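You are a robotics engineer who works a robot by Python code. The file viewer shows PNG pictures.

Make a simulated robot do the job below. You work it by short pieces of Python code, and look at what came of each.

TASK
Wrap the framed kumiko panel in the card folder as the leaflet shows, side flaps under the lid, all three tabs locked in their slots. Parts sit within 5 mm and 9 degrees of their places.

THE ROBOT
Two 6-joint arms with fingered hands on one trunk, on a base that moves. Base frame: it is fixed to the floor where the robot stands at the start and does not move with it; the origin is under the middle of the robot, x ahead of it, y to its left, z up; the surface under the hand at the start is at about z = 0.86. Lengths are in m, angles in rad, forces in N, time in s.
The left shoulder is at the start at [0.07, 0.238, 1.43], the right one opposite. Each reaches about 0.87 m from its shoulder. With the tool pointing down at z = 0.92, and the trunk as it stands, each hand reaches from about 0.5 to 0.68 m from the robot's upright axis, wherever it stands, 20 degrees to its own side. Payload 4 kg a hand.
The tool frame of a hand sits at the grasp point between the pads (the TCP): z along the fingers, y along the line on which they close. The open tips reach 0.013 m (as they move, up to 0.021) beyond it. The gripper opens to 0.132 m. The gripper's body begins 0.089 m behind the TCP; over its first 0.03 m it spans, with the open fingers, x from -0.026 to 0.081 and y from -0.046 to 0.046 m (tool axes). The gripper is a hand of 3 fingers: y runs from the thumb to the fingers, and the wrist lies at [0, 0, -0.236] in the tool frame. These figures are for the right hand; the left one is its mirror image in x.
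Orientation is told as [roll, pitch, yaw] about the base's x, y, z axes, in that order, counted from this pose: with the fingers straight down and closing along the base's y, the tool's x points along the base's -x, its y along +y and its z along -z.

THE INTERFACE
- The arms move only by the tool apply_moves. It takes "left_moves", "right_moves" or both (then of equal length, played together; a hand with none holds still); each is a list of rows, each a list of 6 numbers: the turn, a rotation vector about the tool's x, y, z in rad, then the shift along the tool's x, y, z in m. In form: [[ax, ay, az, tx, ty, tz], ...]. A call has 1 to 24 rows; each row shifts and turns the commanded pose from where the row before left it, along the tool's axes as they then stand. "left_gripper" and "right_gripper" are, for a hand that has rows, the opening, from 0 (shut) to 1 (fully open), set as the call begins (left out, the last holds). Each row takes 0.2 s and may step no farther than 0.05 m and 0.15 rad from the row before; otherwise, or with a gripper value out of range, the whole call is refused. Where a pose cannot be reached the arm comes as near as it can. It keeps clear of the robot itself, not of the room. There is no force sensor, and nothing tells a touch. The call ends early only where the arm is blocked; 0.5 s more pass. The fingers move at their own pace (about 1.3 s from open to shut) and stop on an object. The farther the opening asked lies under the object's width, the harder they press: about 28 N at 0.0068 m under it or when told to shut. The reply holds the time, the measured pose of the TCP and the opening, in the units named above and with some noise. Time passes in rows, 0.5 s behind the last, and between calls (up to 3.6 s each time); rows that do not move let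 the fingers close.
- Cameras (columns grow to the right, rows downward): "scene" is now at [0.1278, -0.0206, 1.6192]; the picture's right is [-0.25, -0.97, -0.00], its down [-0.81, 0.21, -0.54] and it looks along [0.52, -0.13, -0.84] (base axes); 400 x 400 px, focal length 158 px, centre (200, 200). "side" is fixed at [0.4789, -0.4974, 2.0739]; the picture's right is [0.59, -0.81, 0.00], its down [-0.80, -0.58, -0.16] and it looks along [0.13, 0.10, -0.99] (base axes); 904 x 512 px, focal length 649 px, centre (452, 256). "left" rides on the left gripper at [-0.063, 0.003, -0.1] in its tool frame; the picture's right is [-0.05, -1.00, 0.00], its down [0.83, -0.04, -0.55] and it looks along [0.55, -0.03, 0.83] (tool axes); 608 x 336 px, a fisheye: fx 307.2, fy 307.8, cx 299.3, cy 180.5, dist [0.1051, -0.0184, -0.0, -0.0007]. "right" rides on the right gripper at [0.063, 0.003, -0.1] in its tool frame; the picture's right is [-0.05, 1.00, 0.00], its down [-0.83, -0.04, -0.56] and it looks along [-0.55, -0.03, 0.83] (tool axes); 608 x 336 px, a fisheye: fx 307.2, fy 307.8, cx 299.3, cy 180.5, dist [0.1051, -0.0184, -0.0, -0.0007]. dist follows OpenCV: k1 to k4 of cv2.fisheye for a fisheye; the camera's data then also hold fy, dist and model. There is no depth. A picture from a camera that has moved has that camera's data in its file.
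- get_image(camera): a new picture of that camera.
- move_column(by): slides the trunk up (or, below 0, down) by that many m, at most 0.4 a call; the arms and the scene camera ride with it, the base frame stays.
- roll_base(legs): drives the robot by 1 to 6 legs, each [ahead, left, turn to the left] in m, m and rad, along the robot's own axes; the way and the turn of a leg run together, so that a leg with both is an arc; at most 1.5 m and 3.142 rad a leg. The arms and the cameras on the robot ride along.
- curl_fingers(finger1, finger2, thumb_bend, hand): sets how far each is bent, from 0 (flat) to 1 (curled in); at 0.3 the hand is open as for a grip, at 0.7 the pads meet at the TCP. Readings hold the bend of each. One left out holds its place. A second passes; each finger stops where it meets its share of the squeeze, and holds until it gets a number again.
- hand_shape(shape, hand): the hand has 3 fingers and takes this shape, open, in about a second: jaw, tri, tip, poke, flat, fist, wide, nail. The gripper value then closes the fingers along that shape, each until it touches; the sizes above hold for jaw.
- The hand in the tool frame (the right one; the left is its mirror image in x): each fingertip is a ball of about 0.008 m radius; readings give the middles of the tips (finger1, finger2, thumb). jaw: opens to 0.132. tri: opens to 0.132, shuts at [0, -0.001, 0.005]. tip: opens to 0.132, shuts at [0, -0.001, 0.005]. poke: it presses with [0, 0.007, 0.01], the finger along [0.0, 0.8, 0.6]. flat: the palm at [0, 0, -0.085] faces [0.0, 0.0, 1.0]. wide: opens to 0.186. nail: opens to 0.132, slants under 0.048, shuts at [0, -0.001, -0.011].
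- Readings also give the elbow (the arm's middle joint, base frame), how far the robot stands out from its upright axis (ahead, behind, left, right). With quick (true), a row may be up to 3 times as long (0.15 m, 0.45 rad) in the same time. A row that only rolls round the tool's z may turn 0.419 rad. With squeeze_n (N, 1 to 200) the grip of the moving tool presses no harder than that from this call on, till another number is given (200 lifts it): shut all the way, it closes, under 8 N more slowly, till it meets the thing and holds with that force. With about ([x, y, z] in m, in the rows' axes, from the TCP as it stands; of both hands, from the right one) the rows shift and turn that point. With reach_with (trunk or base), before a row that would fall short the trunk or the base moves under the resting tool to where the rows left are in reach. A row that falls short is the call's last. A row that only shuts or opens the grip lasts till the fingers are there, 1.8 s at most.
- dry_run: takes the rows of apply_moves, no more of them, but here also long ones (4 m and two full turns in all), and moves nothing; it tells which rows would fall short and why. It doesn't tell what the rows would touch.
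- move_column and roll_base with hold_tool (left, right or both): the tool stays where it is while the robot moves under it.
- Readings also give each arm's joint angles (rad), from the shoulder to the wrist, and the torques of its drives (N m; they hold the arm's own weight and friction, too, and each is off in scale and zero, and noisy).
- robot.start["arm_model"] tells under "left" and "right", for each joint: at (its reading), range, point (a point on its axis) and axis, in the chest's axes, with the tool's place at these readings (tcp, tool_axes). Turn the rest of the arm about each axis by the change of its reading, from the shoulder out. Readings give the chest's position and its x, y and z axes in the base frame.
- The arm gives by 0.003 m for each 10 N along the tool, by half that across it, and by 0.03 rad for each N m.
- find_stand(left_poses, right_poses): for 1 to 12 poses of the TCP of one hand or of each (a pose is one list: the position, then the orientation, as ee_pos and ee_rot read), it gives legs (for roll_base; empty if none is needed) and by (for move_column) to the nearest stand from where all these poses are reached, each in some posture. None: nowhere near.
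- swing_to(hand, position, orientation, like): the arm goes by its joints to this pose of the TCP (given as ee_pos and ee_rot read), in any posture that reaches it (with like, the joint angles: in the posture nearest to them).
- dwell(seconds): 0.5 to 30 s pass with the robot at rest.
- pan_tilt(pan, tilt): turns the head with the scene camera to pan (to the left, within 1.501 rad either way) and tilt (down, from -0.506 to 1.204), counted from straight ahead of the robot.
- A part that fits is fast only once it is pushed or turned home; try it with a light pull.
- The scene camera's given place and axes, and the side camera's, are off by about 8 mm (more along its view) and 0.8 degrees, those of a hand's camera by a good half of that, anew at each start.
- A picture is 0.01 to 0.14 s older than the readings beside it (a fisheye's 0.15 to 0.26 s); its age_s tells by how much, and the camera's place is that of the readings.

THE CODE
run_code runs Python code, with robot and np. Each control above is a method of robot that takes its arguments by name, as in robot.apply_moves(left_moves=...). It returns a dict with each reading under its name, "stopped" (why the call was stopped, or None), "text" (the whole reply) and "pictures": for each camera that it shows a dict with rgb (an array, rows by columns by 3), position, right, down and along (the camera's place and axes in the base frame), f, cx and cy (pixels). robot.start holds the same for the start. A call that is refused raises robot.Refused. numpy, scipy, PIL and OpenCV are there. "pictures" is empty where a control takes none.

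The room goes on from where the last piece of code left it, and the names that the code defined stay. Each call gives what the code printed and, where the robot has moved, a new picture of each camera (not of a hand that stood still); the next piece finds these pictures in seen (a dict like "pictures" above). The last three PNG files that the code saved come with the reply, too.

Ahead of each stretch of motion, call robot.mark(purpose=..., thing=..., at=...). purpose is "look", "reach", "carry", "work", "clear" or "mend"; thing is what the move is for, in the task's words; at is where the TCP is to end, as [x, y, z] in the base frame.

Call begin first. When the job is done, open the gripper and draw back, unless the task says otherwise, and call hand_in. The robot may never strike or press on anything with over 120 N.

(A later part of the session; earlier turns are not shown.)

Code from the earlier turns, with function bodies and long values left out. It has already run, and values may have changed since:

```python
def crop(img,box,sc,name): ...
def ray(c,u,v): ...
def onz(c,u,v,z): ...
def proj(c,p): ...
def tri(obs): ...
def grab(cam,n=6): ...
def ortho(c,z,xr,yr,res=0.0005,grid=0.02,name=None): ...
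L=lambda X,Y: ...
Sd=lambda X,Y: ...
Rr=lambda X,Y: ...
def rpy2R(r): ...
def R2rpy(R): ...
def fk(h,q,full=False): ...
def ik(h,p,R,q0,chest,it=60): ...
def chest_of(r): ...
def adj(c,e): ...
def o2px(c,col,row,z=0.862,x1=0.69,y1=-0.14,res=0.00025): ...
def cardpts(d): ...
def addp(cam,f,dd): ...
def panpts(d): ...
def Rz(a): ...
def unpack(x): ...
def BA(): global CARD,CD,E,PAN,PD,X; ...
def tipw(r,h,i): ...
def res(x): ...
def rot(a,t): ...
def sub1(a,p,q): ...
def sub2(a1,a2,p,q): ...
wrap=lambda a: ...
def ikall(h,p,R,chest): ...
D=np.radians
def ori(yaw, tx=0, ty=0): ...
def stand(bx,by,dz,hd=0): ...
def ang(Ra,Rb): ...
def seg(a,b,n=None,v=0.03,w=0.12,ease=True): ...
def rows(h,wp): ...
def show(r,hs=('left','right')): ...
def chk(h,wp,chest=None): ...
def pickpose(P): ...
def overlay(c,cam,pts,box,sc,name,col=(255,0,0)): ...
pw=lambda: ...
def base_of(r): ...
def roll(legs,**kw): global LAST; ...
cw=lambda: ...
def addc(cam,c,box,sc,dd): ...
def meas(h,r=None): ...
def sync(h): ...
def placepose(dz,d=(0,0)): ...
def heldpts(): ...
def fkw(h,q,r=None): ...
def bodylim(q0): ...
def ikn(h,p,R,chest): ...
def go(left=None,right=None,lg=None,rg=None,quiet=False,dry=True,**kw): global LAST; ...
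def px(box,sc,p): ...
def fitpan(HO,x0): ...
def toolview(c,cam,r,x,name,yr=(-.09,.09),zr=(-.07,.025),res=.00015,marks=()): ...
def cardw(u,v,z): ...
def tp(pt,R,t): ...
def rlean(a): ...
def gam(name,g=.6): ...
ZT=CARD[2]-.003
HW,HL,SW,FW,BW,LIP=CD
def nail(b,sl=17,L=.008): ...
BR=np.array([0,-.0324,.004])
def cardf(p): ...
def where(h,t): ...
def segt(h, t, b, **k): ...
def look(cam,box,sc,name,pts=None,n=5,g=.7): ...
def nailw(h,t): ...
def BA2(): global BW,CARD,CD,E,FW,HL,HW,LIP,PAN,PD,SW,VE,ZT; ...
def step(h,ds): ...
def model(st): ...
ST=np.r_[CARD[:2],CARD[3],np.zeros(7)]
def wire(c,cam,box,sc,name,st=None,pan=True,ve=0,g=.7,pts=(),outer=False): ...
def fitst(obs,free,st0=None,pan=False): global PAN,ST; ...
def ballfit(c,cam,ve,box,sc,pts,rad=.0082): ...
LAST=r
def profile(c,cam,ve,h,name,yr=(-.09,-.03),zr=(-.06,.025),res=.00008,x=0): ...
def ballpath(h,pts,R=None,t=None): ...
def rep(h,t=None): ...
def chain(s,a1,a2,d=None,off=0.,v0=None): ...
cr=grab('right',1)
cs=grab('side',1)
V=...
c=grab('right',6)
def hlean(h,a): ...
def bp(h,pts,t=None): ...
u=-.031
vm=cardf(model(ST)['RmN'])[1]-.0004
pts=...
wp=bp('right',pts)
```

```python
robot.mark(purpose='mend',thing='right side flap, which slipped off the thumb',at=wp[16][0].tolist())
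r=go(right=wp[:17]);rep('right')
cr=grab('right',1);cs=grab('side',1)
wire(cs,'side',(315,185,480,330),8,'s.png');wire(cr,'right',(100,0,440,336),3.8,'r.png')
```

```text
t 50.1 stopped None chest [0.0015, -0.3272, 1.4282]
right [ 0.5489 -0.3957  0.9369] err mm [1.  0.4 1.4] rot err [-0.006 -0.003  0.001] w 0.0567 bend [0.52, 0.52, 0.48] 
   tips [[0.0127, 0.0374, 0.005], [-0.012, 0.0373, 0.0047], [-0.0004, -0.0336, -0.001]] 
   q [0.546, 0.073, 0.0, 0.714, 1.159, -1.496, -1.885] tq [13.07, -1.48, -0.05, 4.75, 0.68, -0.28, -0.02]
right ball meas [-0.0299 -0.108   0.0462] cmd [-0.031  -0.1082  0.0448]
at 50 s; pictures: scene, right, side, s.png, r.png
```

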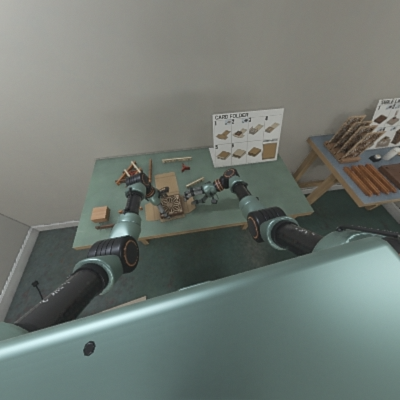

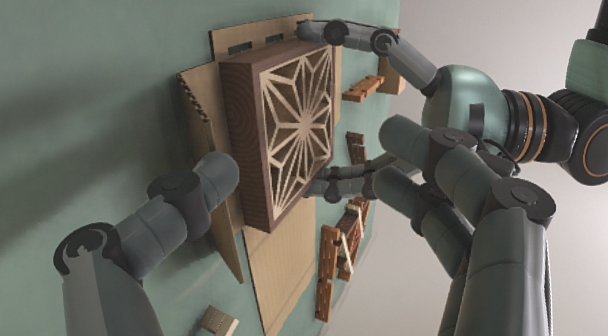

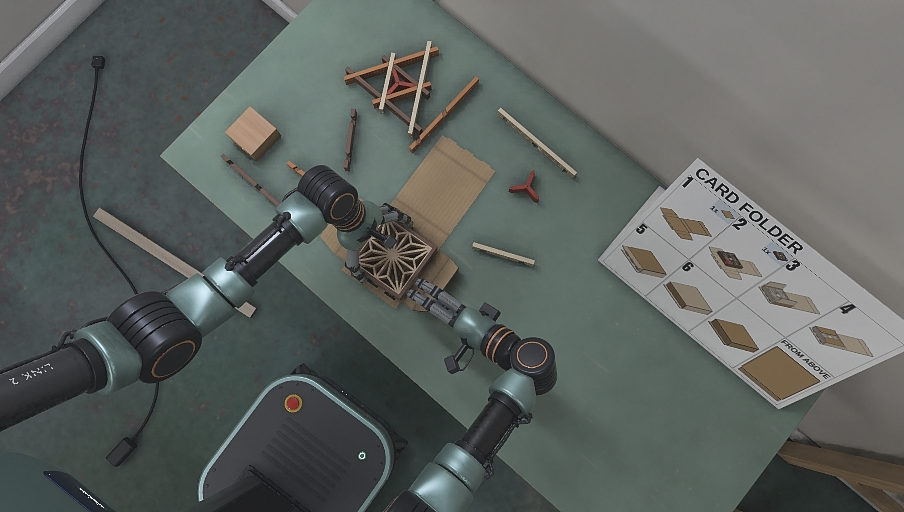

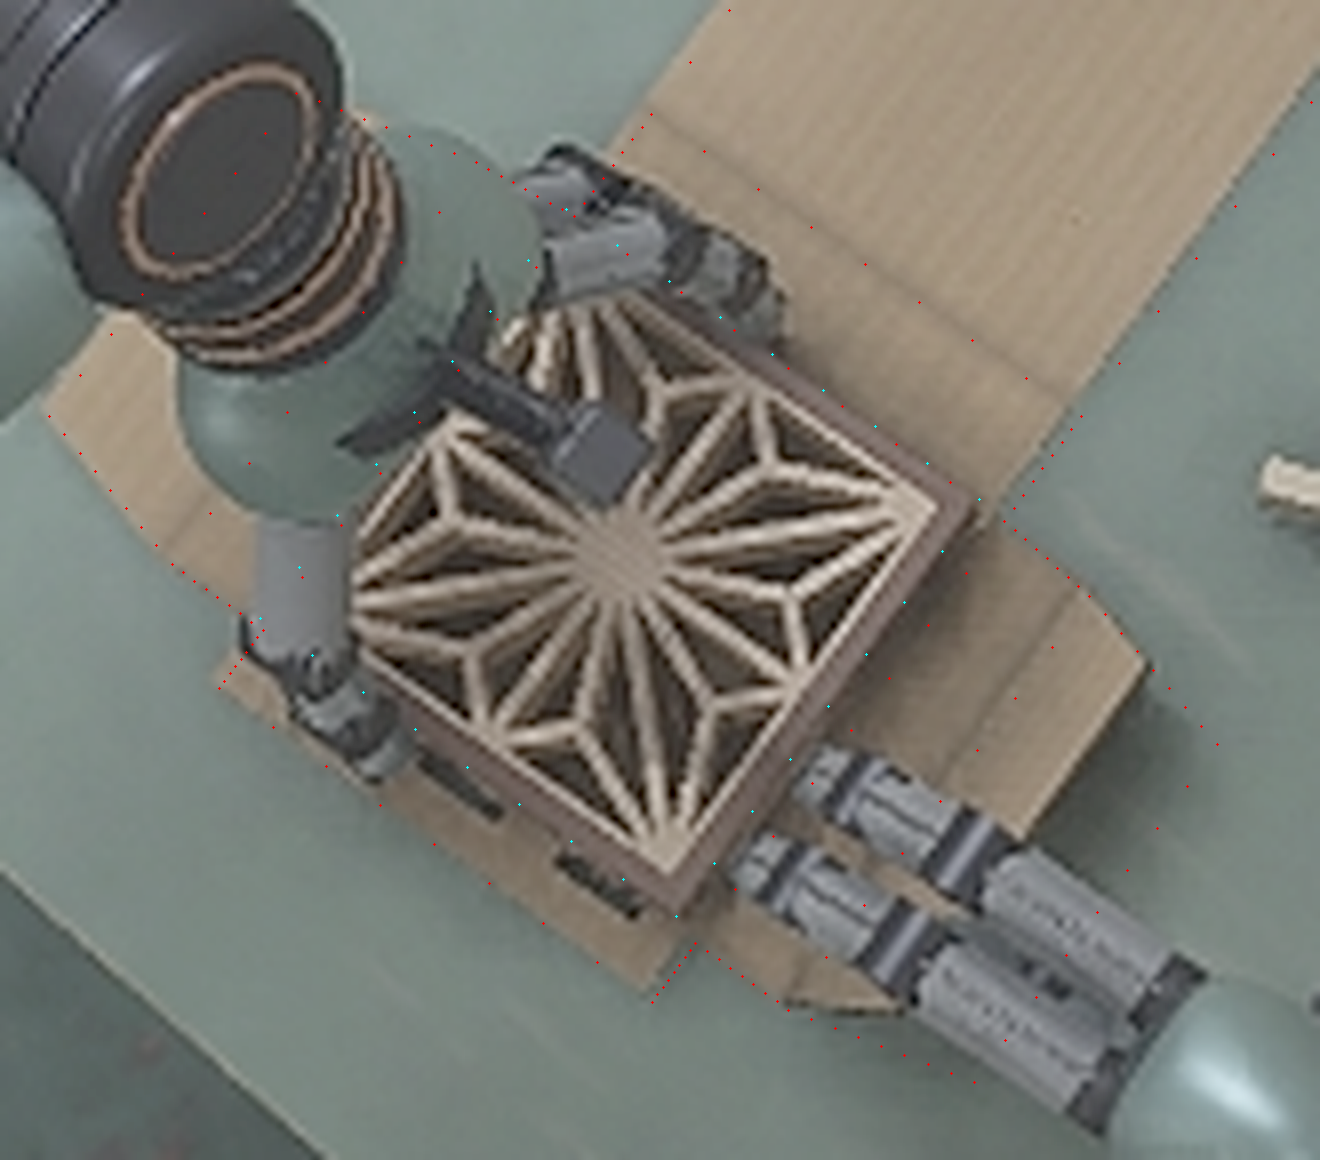

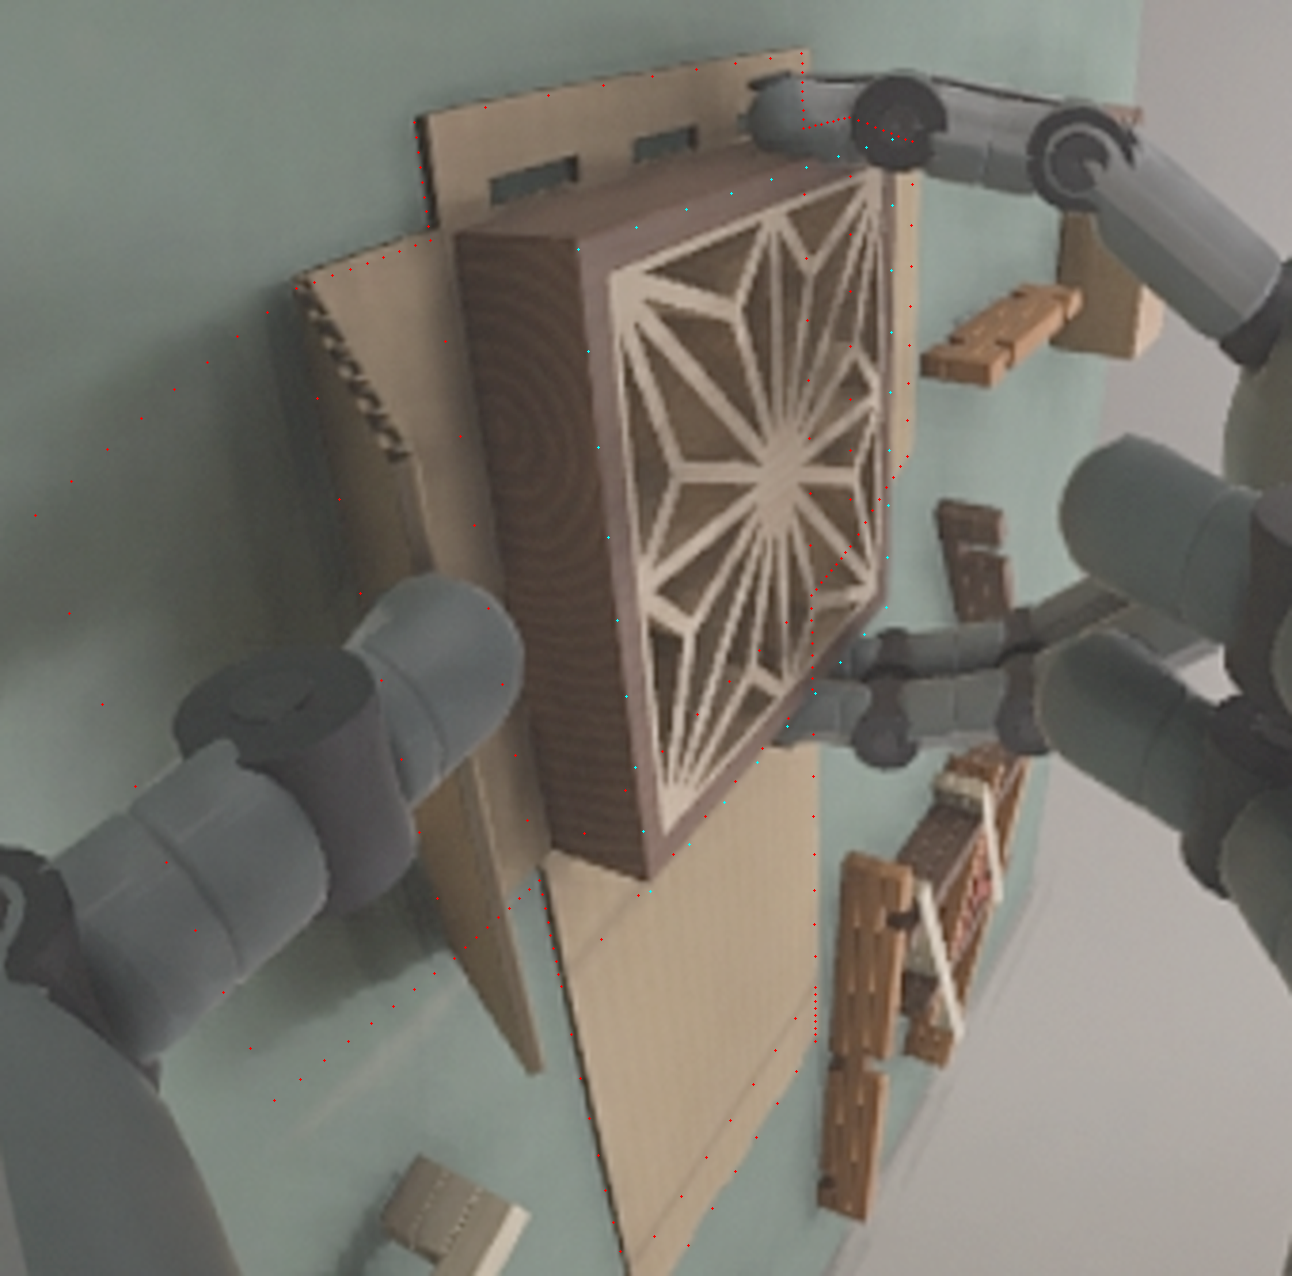

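```python
ST[4]=D(55)
V=fitst([('side',cs,(315,185),8,{'lipL':(214,682),'lipR':(648,994),'s3':(599,886),'LN':(40,410),'cR':(1071,405),'RF':(1145,660),'p.C':(618,559),'p.iFR':(938,508),'p.iNR':(668,877)}),
 ('right',cr,(100,0),3.8,{'RN':(410,457),'RF':(543,1072),'RmN':(305,276),'aR':(440,228),'lipR':(429,115),'lipL':(808,48),'bR':(544,868),'p.bFR':(552,850),'p.oFR':(651,882),'p.bNR':(456,232),'p.oNR':(579,238),'p.iNR':(610,276)})],[0,1,2,3,4],pan=True)
print(cardf(model(ST)['RN']),cardf(model(ST)['RN_o']),cardf(model(ST)['RmN']))
ca,m,half=ballfit(cr,'right',V[0],(100,0),3.8,[(450,574),(490,590),(516,620),(524,657),(516,692)])
o=cardf(ca['position']);d=Rz(CARD[3]).T@m;t=(-.030-o[0])/d[0];print('ball',o+t*d,cardf(tipw(LAST,'right',2)))
```

```text
card [ 0.5781 -0.2908  0.0058] angles [-0.9 58.6  0.   0.   0.   0.   0. ] panel [ 0.5784 -0.2918  0.0087] offset mm [ 0.287  -1.0423] deg 0.17 
res px [-0.1 -0.  -0.2  0.1  0.3  0.2  0.3 -0.   0.4  0.5 -1.2  0.1  0.2 -0.  -0.1 -0.3  0.1 -0.2 -0.   0.1 -0.3 -0.3  0.5 -0.1  0.3  0.7 -0.8 -0.4 -0.2
 -0.   0.5  0.2  0.  -0.3 -0.1  0.4 -0.6  0.3  0.3  0.   0.3 -0.5]
[-0.049  -0.1054  0.0404] [-0.049  -0.1076  0.0391] [-0.0601 -0.0814  0.0024]
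ball [-0.03  -0.112  0.046] [-0.0295 -0.113   0.0475]
at 50 s; pictures: none, as the robot has not moved
```

```python
vm=-.0816;pts=[]
for th in (66,75,85,95,105,115):
    t=D(th);ov=.0028
    e=np.array([vm,.0017])+(FW-ov)*np.array([-np.cos(t),np.sin(t)])+.0013*np.array([-np.sin(t),-np.cos(t)])+[-.0045+np.interp(th,[58,90],[.0022,0]),.0072]
    pts.append((u,e[0],e[1],np.interp(th,[60,115],[63,68])))
print(np.round(pts,4));wp=bp('right',pts);chk('right',wp)
robot.mark(purpose='work',thing='right side flap of the card folder',at=wp[-1][0].tolist())
r=go(right=wp);rep('right')
cr=grab('right',1);cs=grab('side',1)
wire(cs,'side',(315,185,480,330),8,'s.png');wire(cr,'right',(100,0,440,336),3.8,'r.png')
```

```text
[[-0.031  -0.103   0.0474 63.5455]
 [-0.031  -0.0974  0.0498 64.3636]
 [-0.031  -0.0908  0.0513 65.2727]
 [-0.031  -0.0837  0.0516 66.1818]
 [-0.031  -0.0763  0.0505 67.0909]
 [-0.031  -0.0692  0.0482 68.    ]]
right 6 margins [0.32, 0.31, 0.3, 0.3, 0.29, 0.29]
t 51.8 stopped None chest [0.0015, -0.3273, 1.4282]
right [ 0.5464 -0.3595  0.9415] err mm [-0.8  0.4  1.8] rot err [-0.002 -0.005  0.001] w 0.0532 bend [0.52, 0.52, 0.47] 
   tips [[0.0127, 0.0374, 0.005], [-0.012, 0.0373, 0.0047], [0.0004, -0.0296, -0.0045]] 
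   q [0.571, 0.023, 0.0, 0.621, 1.216, -1.466, -1.944] tq [13.57, -0.73, -0.02, 5.6, 0.61, -0.21, 0.07]
right ball meas [-0.0316 -0.0689  0.0499] cmd [-0.031  -0.0692  0.0482]
at 52 s; pictures: scene, right, side, s.png, r.png
```

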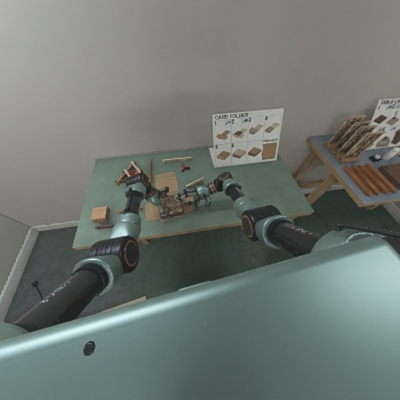

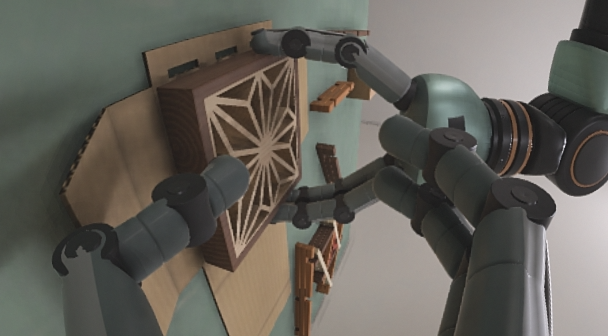

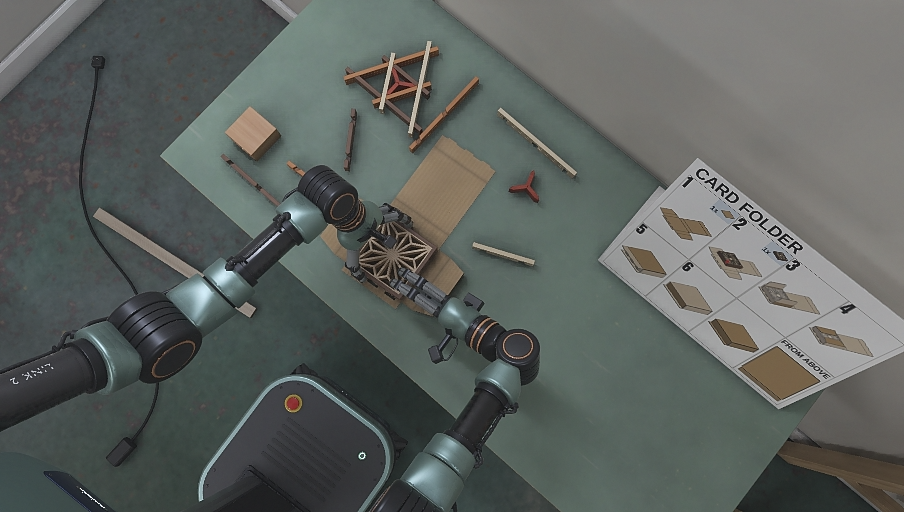

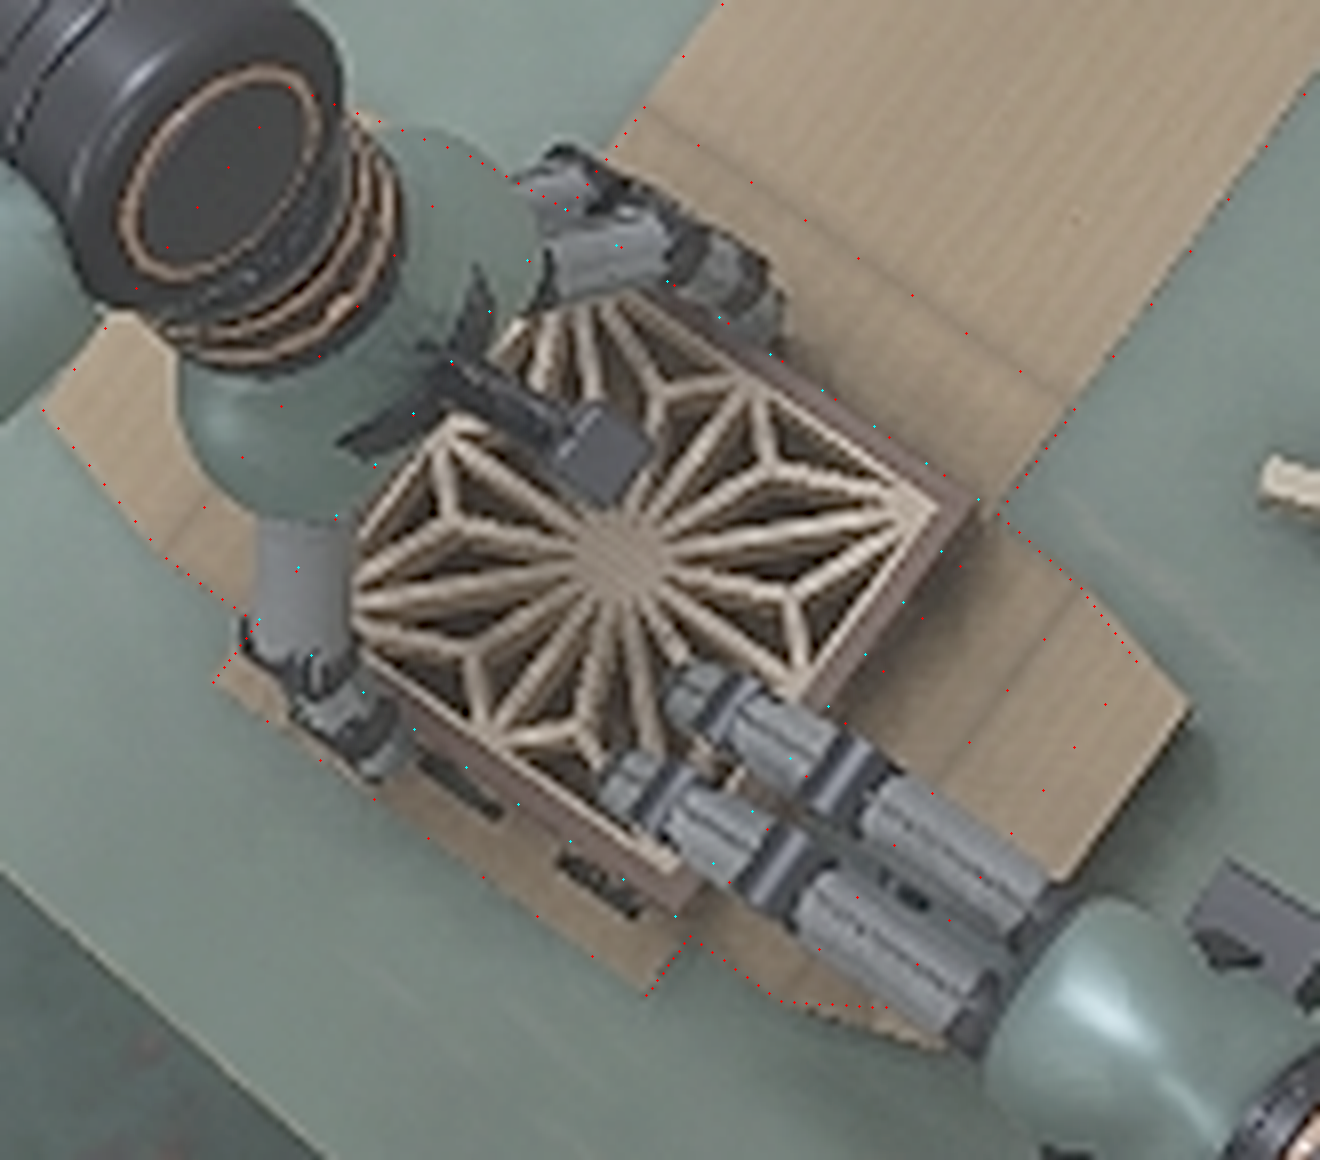

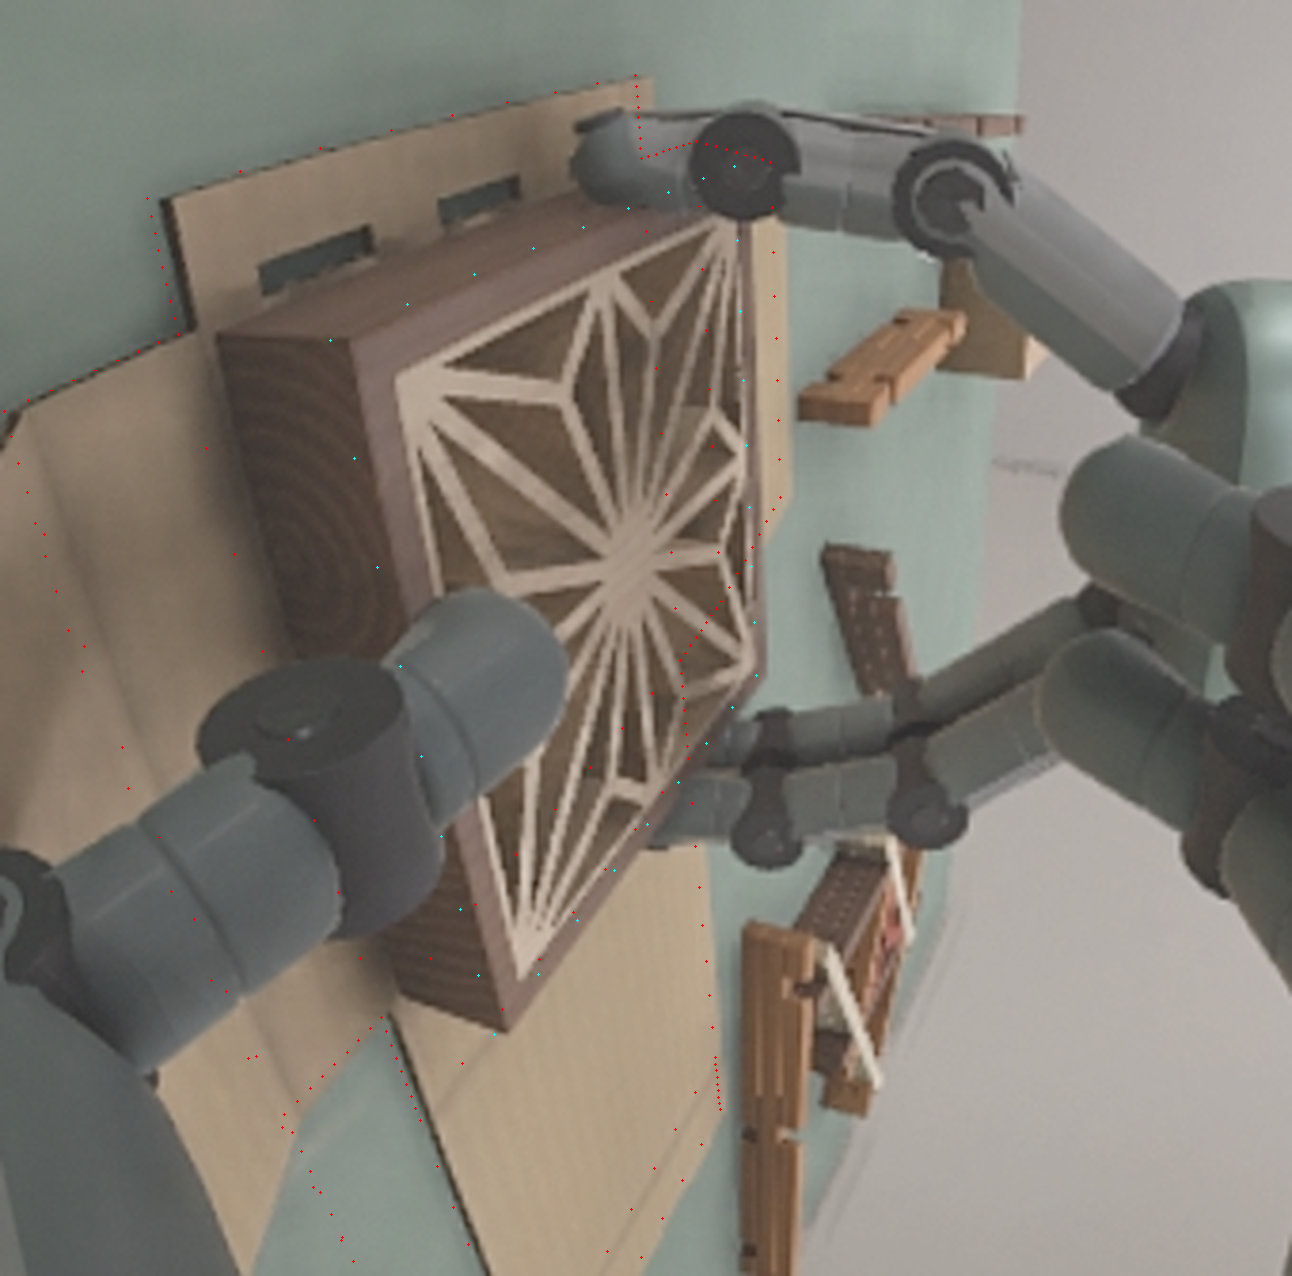

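```python
ST[4]=D(35)
V=fitst([('side',cs,(315,185),8,{'lipL':(214,682),'lipR':(648,994),'s3':(599,886),'LN':(40,410),'cR':(1071,405),'RF':(1191,703),'RN':(944,1048),'p.C':(618,559),'p.iFR':(938,508)}),
 ('right',cr,(100,0),3.8,{'RmN':(22,413),'RmF':(303,1112),'aR':(197,331),'lipR':(175,198),'lipL':(654,77),'bR':(392,1012),'p.bFR':(398,993),'p.oFR':(507,1033),'p.bNR':(218,333),'p.oNR':(350,338),'p.iNR':(396,376),'RN':((67-100)*3.8,193*3.8)})],[0,1,2,3,4])
print(cardf(model(ST)['RN']),cardf(model(ST)['RN_o']),cardf(model(ST)['RmN']))
cr=grab('right',1);wire(cr,'right',(0,0,340,336),3.8,'r.png',ve=V[0])
toolview(cr,'right',LAST,.009,'l.png')
```

```text
card [ 0.5782 -0.2903  0.0092] angles [-1.  31.9  0.   0.   0.   0.   0. ] panel [ 0.5786 -0.2918  0.0078] offset mm [ 0.317  -1.4482] deg -0.08 
res px [-0.3 -0.  -0.2 -0.1  0.2  0.   0.1  0.   0.1  0.2 -0.4  0.2 -0.2  0.1  0.2 -0.1 -0.  -0.3  1.1 -0.5 -1.1 -0.2  0.6  0.6 -1.3 -0.  -0.7 -0.4  1.
  0.5  0.3  0.1 -0.1 -0.1 -0.9 -0.1  0.5  0.2  0.2 -0.3 -0.   0.1]
[-0.0487 -0.1203  0.0257] [-0.0487 -0.1216  0.0235] [-0.0597 -0.0815  0.0025]
at 52 s; pictures: r.png, l.png
```

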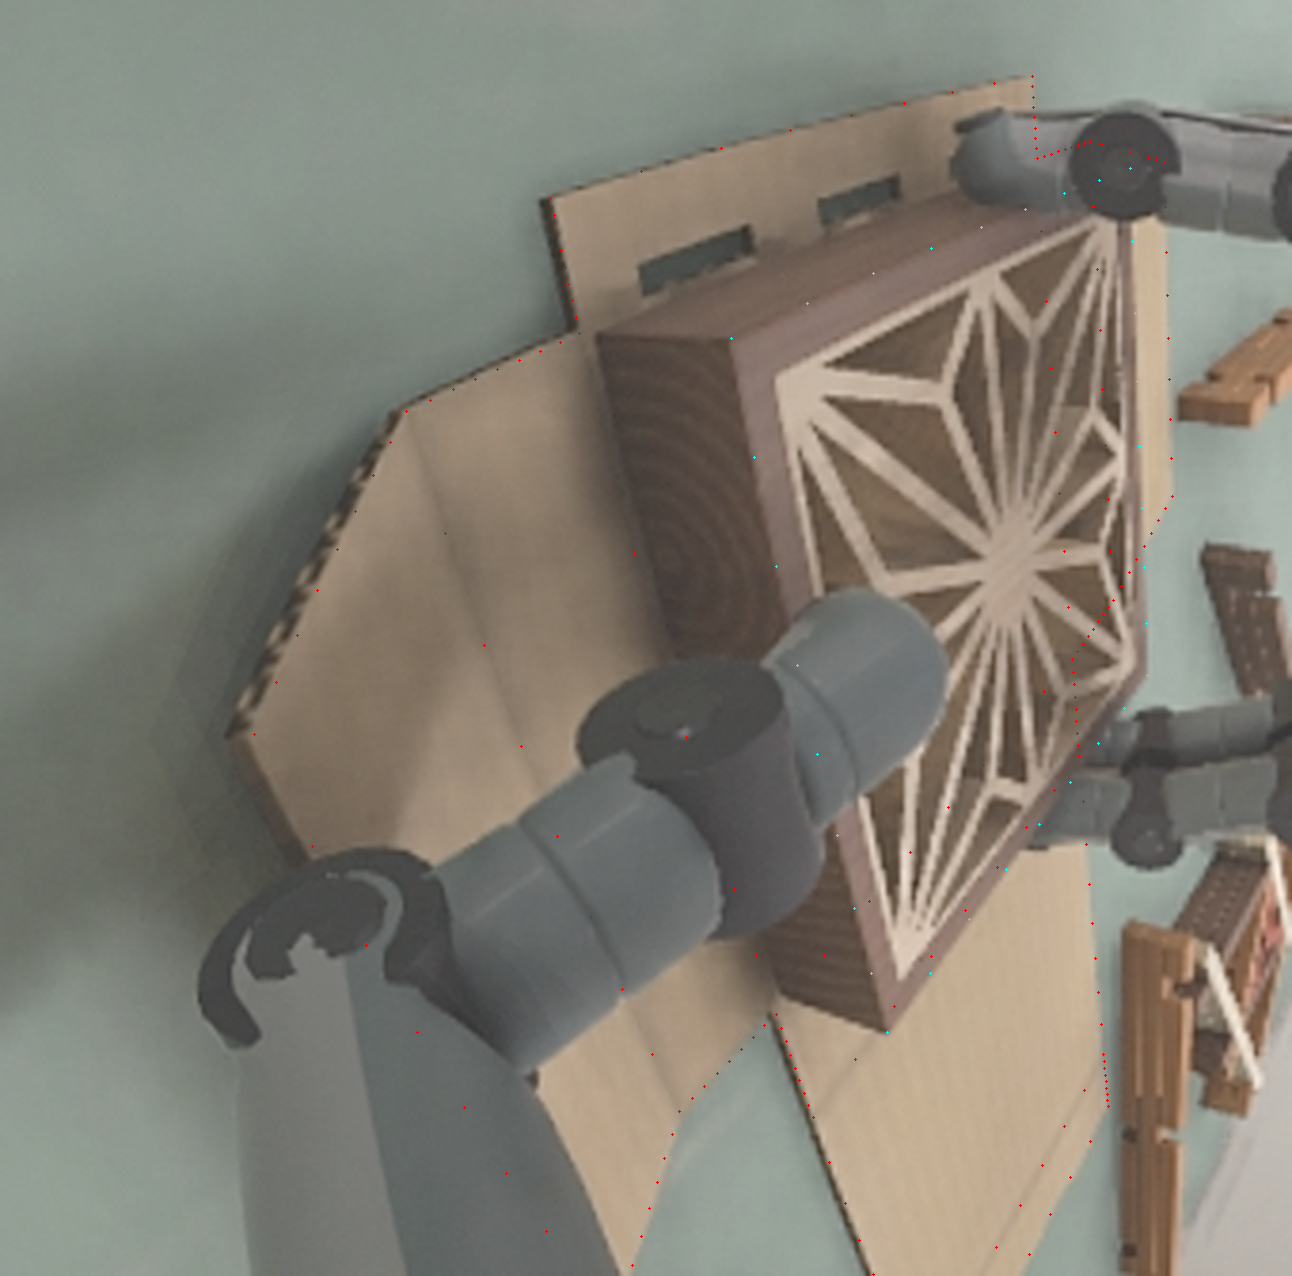

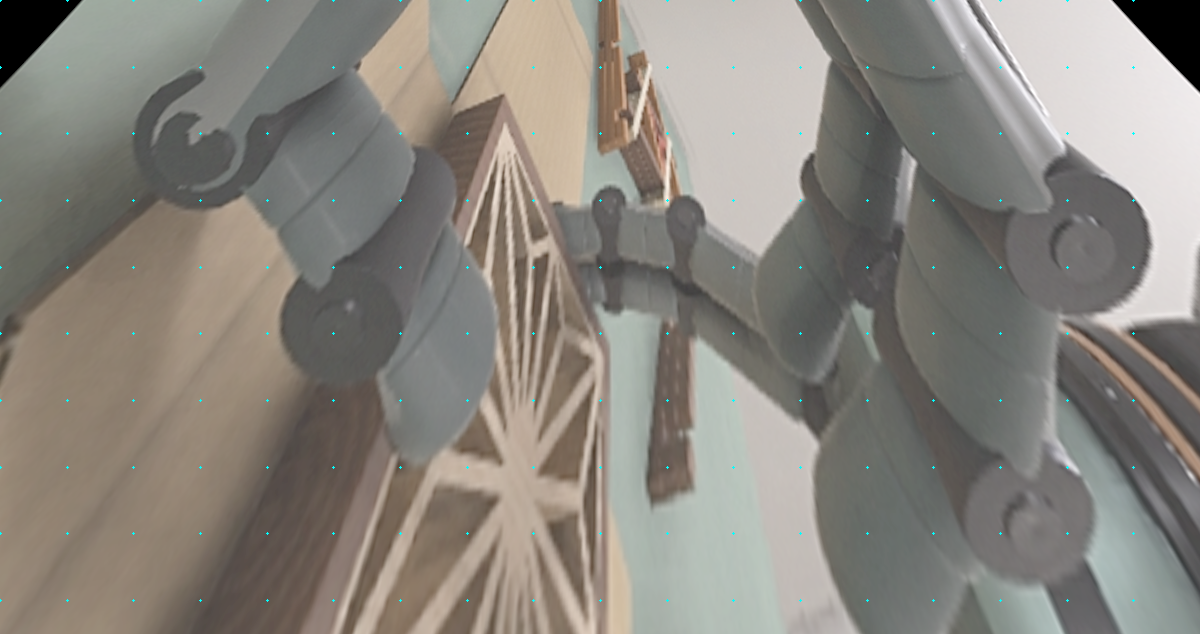

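```python
robot.mark(purpose='mend',thing='right side flap, which slipped off the thumb',at=bp('right',[(-.034,-.116,.012,55)])[0][0].tolist())
r=robot.curl_fingers(finger1=0.63,finger2=0.63,thumb_bend=0.56,hand='right');LAST=r
u=-.034
pts=[(u,-.080,.052,66),(u,-.100,.053,63),(u,-.122,.050,60),(u,-.138,.041,57),(u,-.144,.027,55),(u,-.141,.015,55),(u,-.131,.0115,55),(u,-.122,.0112,55),(u,-.116,.0112,55)]
r=go(right=bp('right',pts));rep('right')
cr=grab('right',1);wire(cr,'right',(100,0,440,336),3.8,'r.png')
```

```text
t 54.9 stopped None chest [0.0015, -0.3274, 1.4282]
right [ 0.544  -0.4003  0.9026] err mm [-1.  -0.5  2.5] rot err [ 0.    -0.006 -0.001] w 0.0379 bend [0.63, 0.63, 0.56] 
   tips [[0.0121, 0.0194, 0.0049], [-0.0128, 0.0187, 0.0037], [0.0, -0.0318, 0.0043]] 
   q [0.536, 0.051, 0.0, 0.702, 1.019, -1.426, -1.885] tq [13.11, -0.44, 0.1, 5.69, 0.59, -0.21, 0.05]
right ball meas [-0.0348 -0.1165  0.0137] cmd [-0.034  -0.116   0.0112]
at 55 s; pictures: scene, right, side, r.png
```

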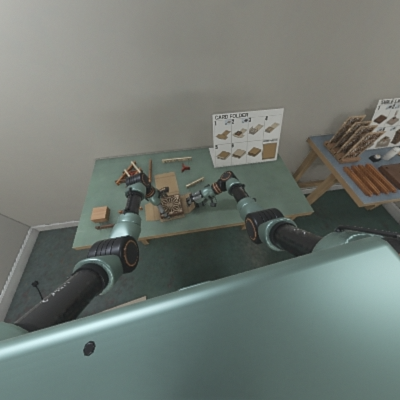

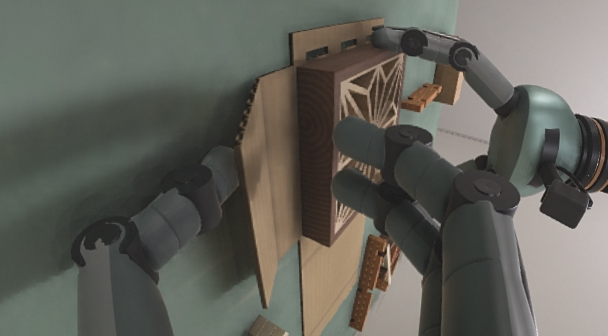

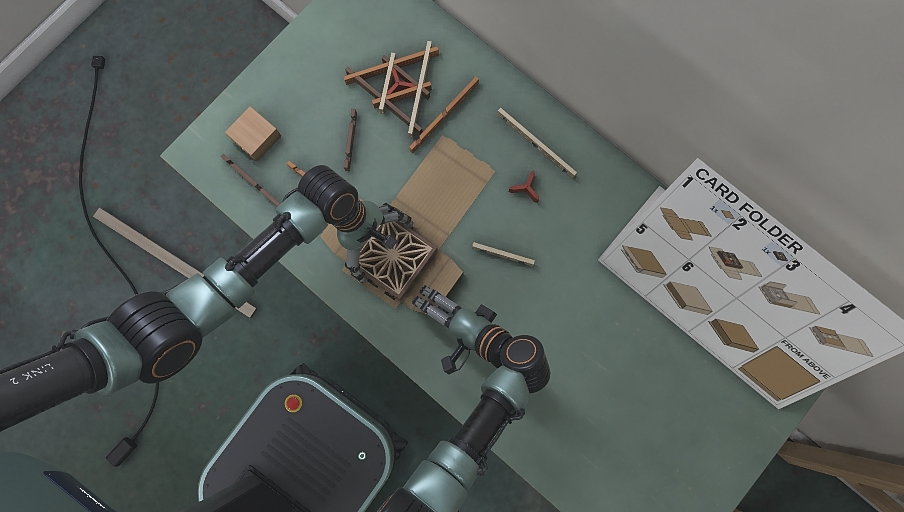

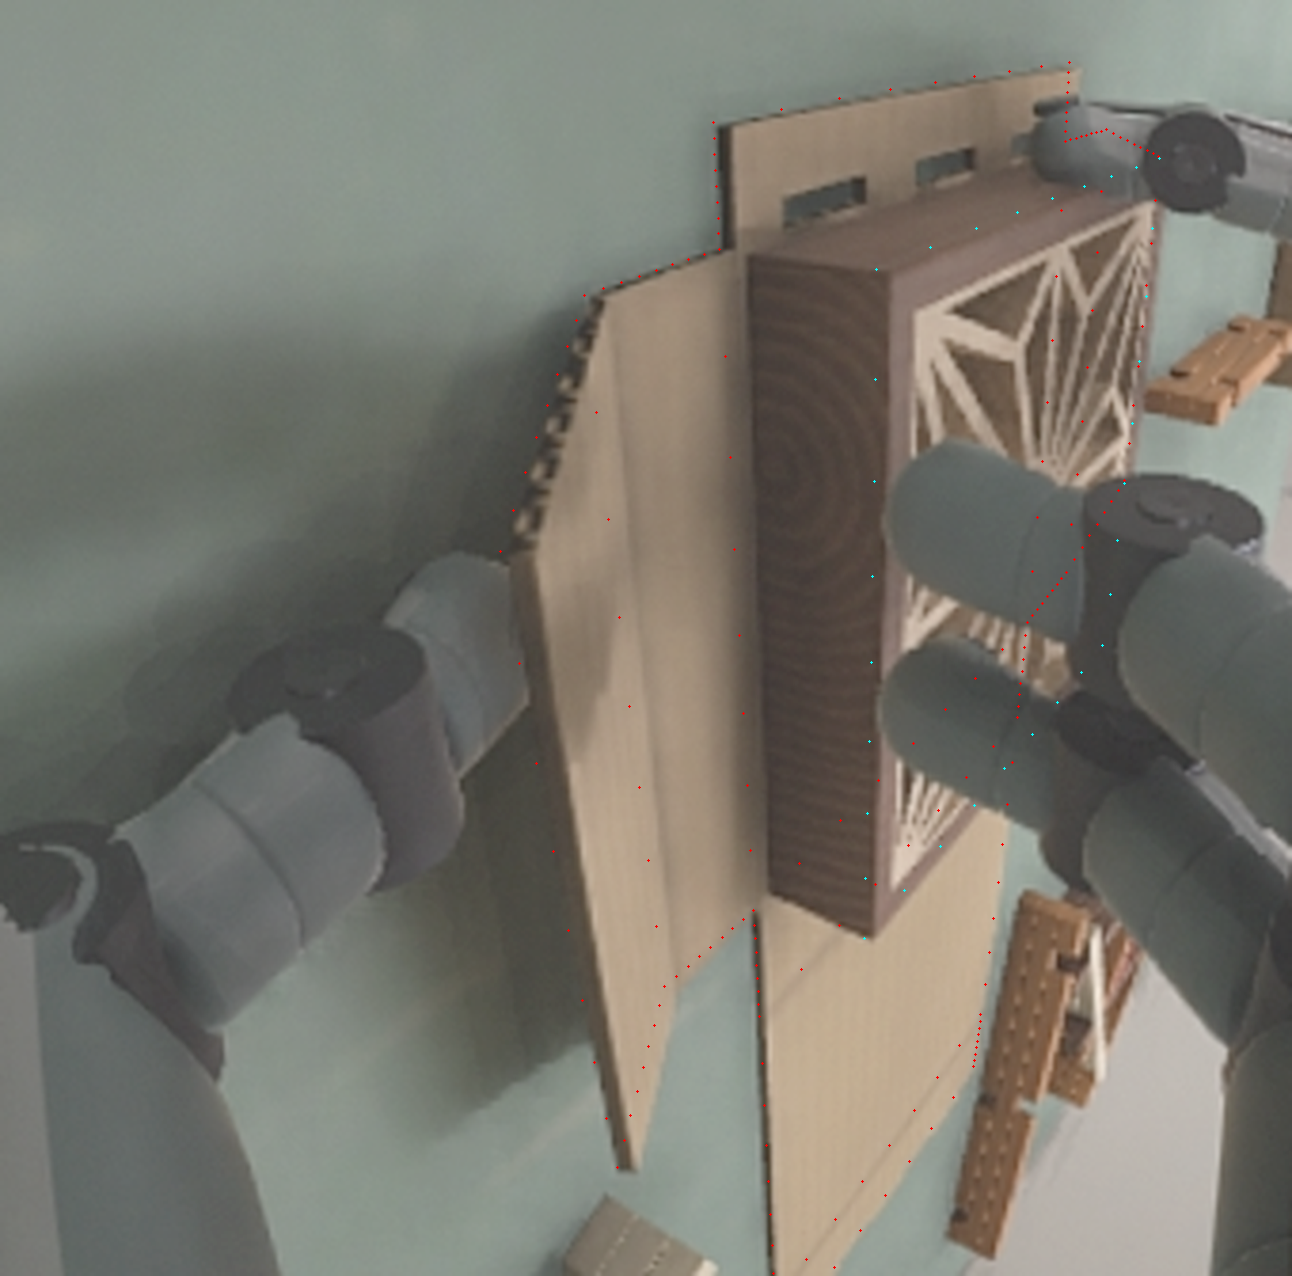

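```python
BR=np.array([0,-.032,.0042]);V0=cardf(np.r_[ST[:2],0])[1]-.0004;print(V0)
pts=[]
for a1,a2,d,ln in [(6,38,33,55),(18,41,31.5,56),(31,43,29.5,57),(44,44,27,58),(57,45,24,59),(69,45,19,60),(79,43,12,60),(86,38,4,60)]:
    e=chain(-1,a1,a2,d=d/1e3,off=.0096,v0=V0);pts.append((u,e[0]-.0004,e[1]-.0005,ln))
vw=V0-HW-.0096
pts1=pts+[(u,vw,.024,58)]
pts2=[(u,vw,.017,53),(u,vw,.0125,47),(u,vw,.0105,41),(u,vw,.0095,35),(u,vw,.0092,31),(u,vw,.009,29)]
wp=bp('right',pts1+pts2);print(np.round(pts1+pts2,4));chk('right',wp)
print('fingers',[np.round(cardf(p+R@np.array([0,.019,.0043]))[1:],4).tolist() for p,R in wp])
print(robot.dry_run(right_moves=rows('right',wp))['text'])
```

```text
0.007671852384026782
[[-0.034  -0.1135  0.02   55.    ]
 [-0.034  -0.1064  0.0316 56.    ]
 [-0.034  -0.0968  0.0408 57.    ]
 [-0.034  -0.0862  0.0466 58.    ]
 [-0.034  -0.0754  0.0493 59.    ]
 [-0.034  -0.067   0.0477 60.    ]
 [-0.034  -0.0632  0.043  60.    ]
 [-0.034  -0.0639  0.0368 60.    ]
 [-0.034  -0.0655  0.024  58.    ]
 [-0.034  -0.0655  0.017  53.    ]
 [-0.034  -0.0655  0.0125 47.    ]
 [-0.034  -0.0655  0.0105 41.    ]
 [-0.034  -0.0655  0.0095 35.    ]
 [-0.034  -0.0655  0.0092 31.    ]
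 [-0.034  -0.0655  0.009  29.    ]]
right 15 margins [0.29, 0.28, 0.26, 0.24, 0.23, 0.22, 0.22, 0.23, 0.22, 0.19, 0.15, 0.1, 0.06, 0.03, 0.01]
fingers [[-0.0842, 0.0618], [-0.0778, 0.0738], [-0.0689, 0.0835], [-0.0591, 0.0898], [-0.049, 0.093], [-0.0414, 0.0918], [-0.0376, 0.0871], [-0.0383, 0.0809], [-0.0384, 0.0672], [-0.0347, 0.0577], [-0.0306, 0.0497], [-0.0269, 0.0439], [-0.0236, 0.0387], [-0.0217, 0.0354], [-0.0208, 0.0336]]
every row is in reach
right fingertips at the last pose, as now bent (base frame): [[0.531, -0.319, 0.895], [0.555, -0.319, 0.894], [0.544, -0.365, 0.87]]
at 55 s; pictures: scene, side
```

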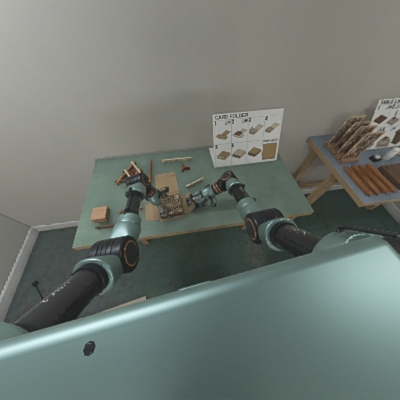

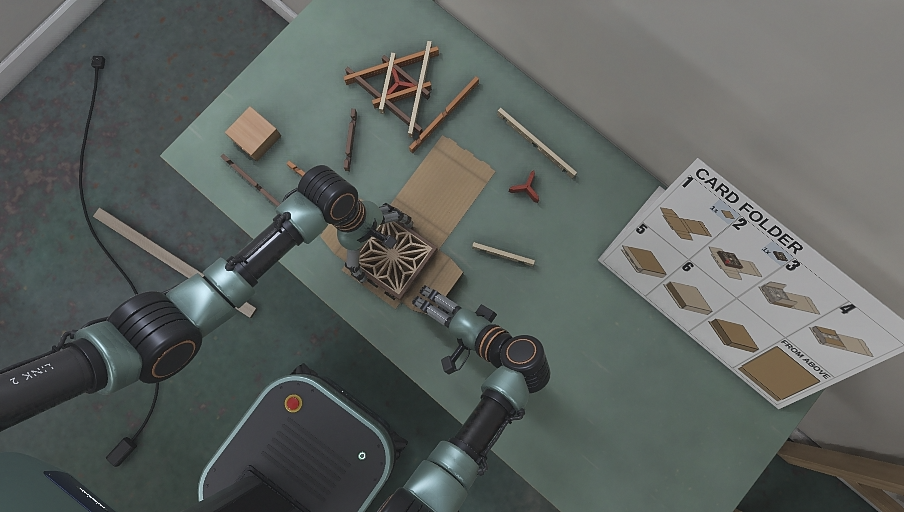

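```python
lns=[55,57,59,61,63,65,67,68,67]
pts1=[(p[0],p[1],p[2],l) for p,l in zip(pts1,lns)];pts1[-1]=(u,vw,.025,67)
wp=bp('right',pts1);chk('right',wp)
robot.mark(purpose='work',thing='right side wall of the card folder',at=wp[-1][0].tolist())
r=go(right=wp);rep('right')
cr=grab('right',1);cs=grab('side',1);ST[3]=D(90);ST[4]=D(32)
wire(cs,'side',(315,185,480,330),8,'s.png');wire(cr,'right',(140,0,480,336),3.8,'r.png')
```

```text
right 9 margins [0.29, 0.28, 0.27, 0.27, 0.26, 0.26, 0.27, 0.29, None]
t 57.2 stopped None chest [-0.0011, -0.3279, 1.4288]
right [ 0.5439 -0.359   0.9202] err mm [-0.2 -3.   4.1] rot err [ 0.01  -0.003 -0.002] w 0.0316 bend [0.63, 0.63, 0.6] 
   tips [[0.0121, 0.0194, 0.0049], [-0.0128, 0.0187, 0.0037], [-0.0006, -0.0249, 0.0035]] 
   q [0.674, 0.019, 0.0, 0.363, 1.229, -1.405, -2.087] tq [10.53, -1.05, -0.04, 2.93, -0.9, 1.36, -0.09]
right ball meas [-0.0342 -0.0682  0.029 ] cmd [-0.034  -0.0655  0.025 ]
at 57 s; pictures: scene, right, side, s.png, r.png
```

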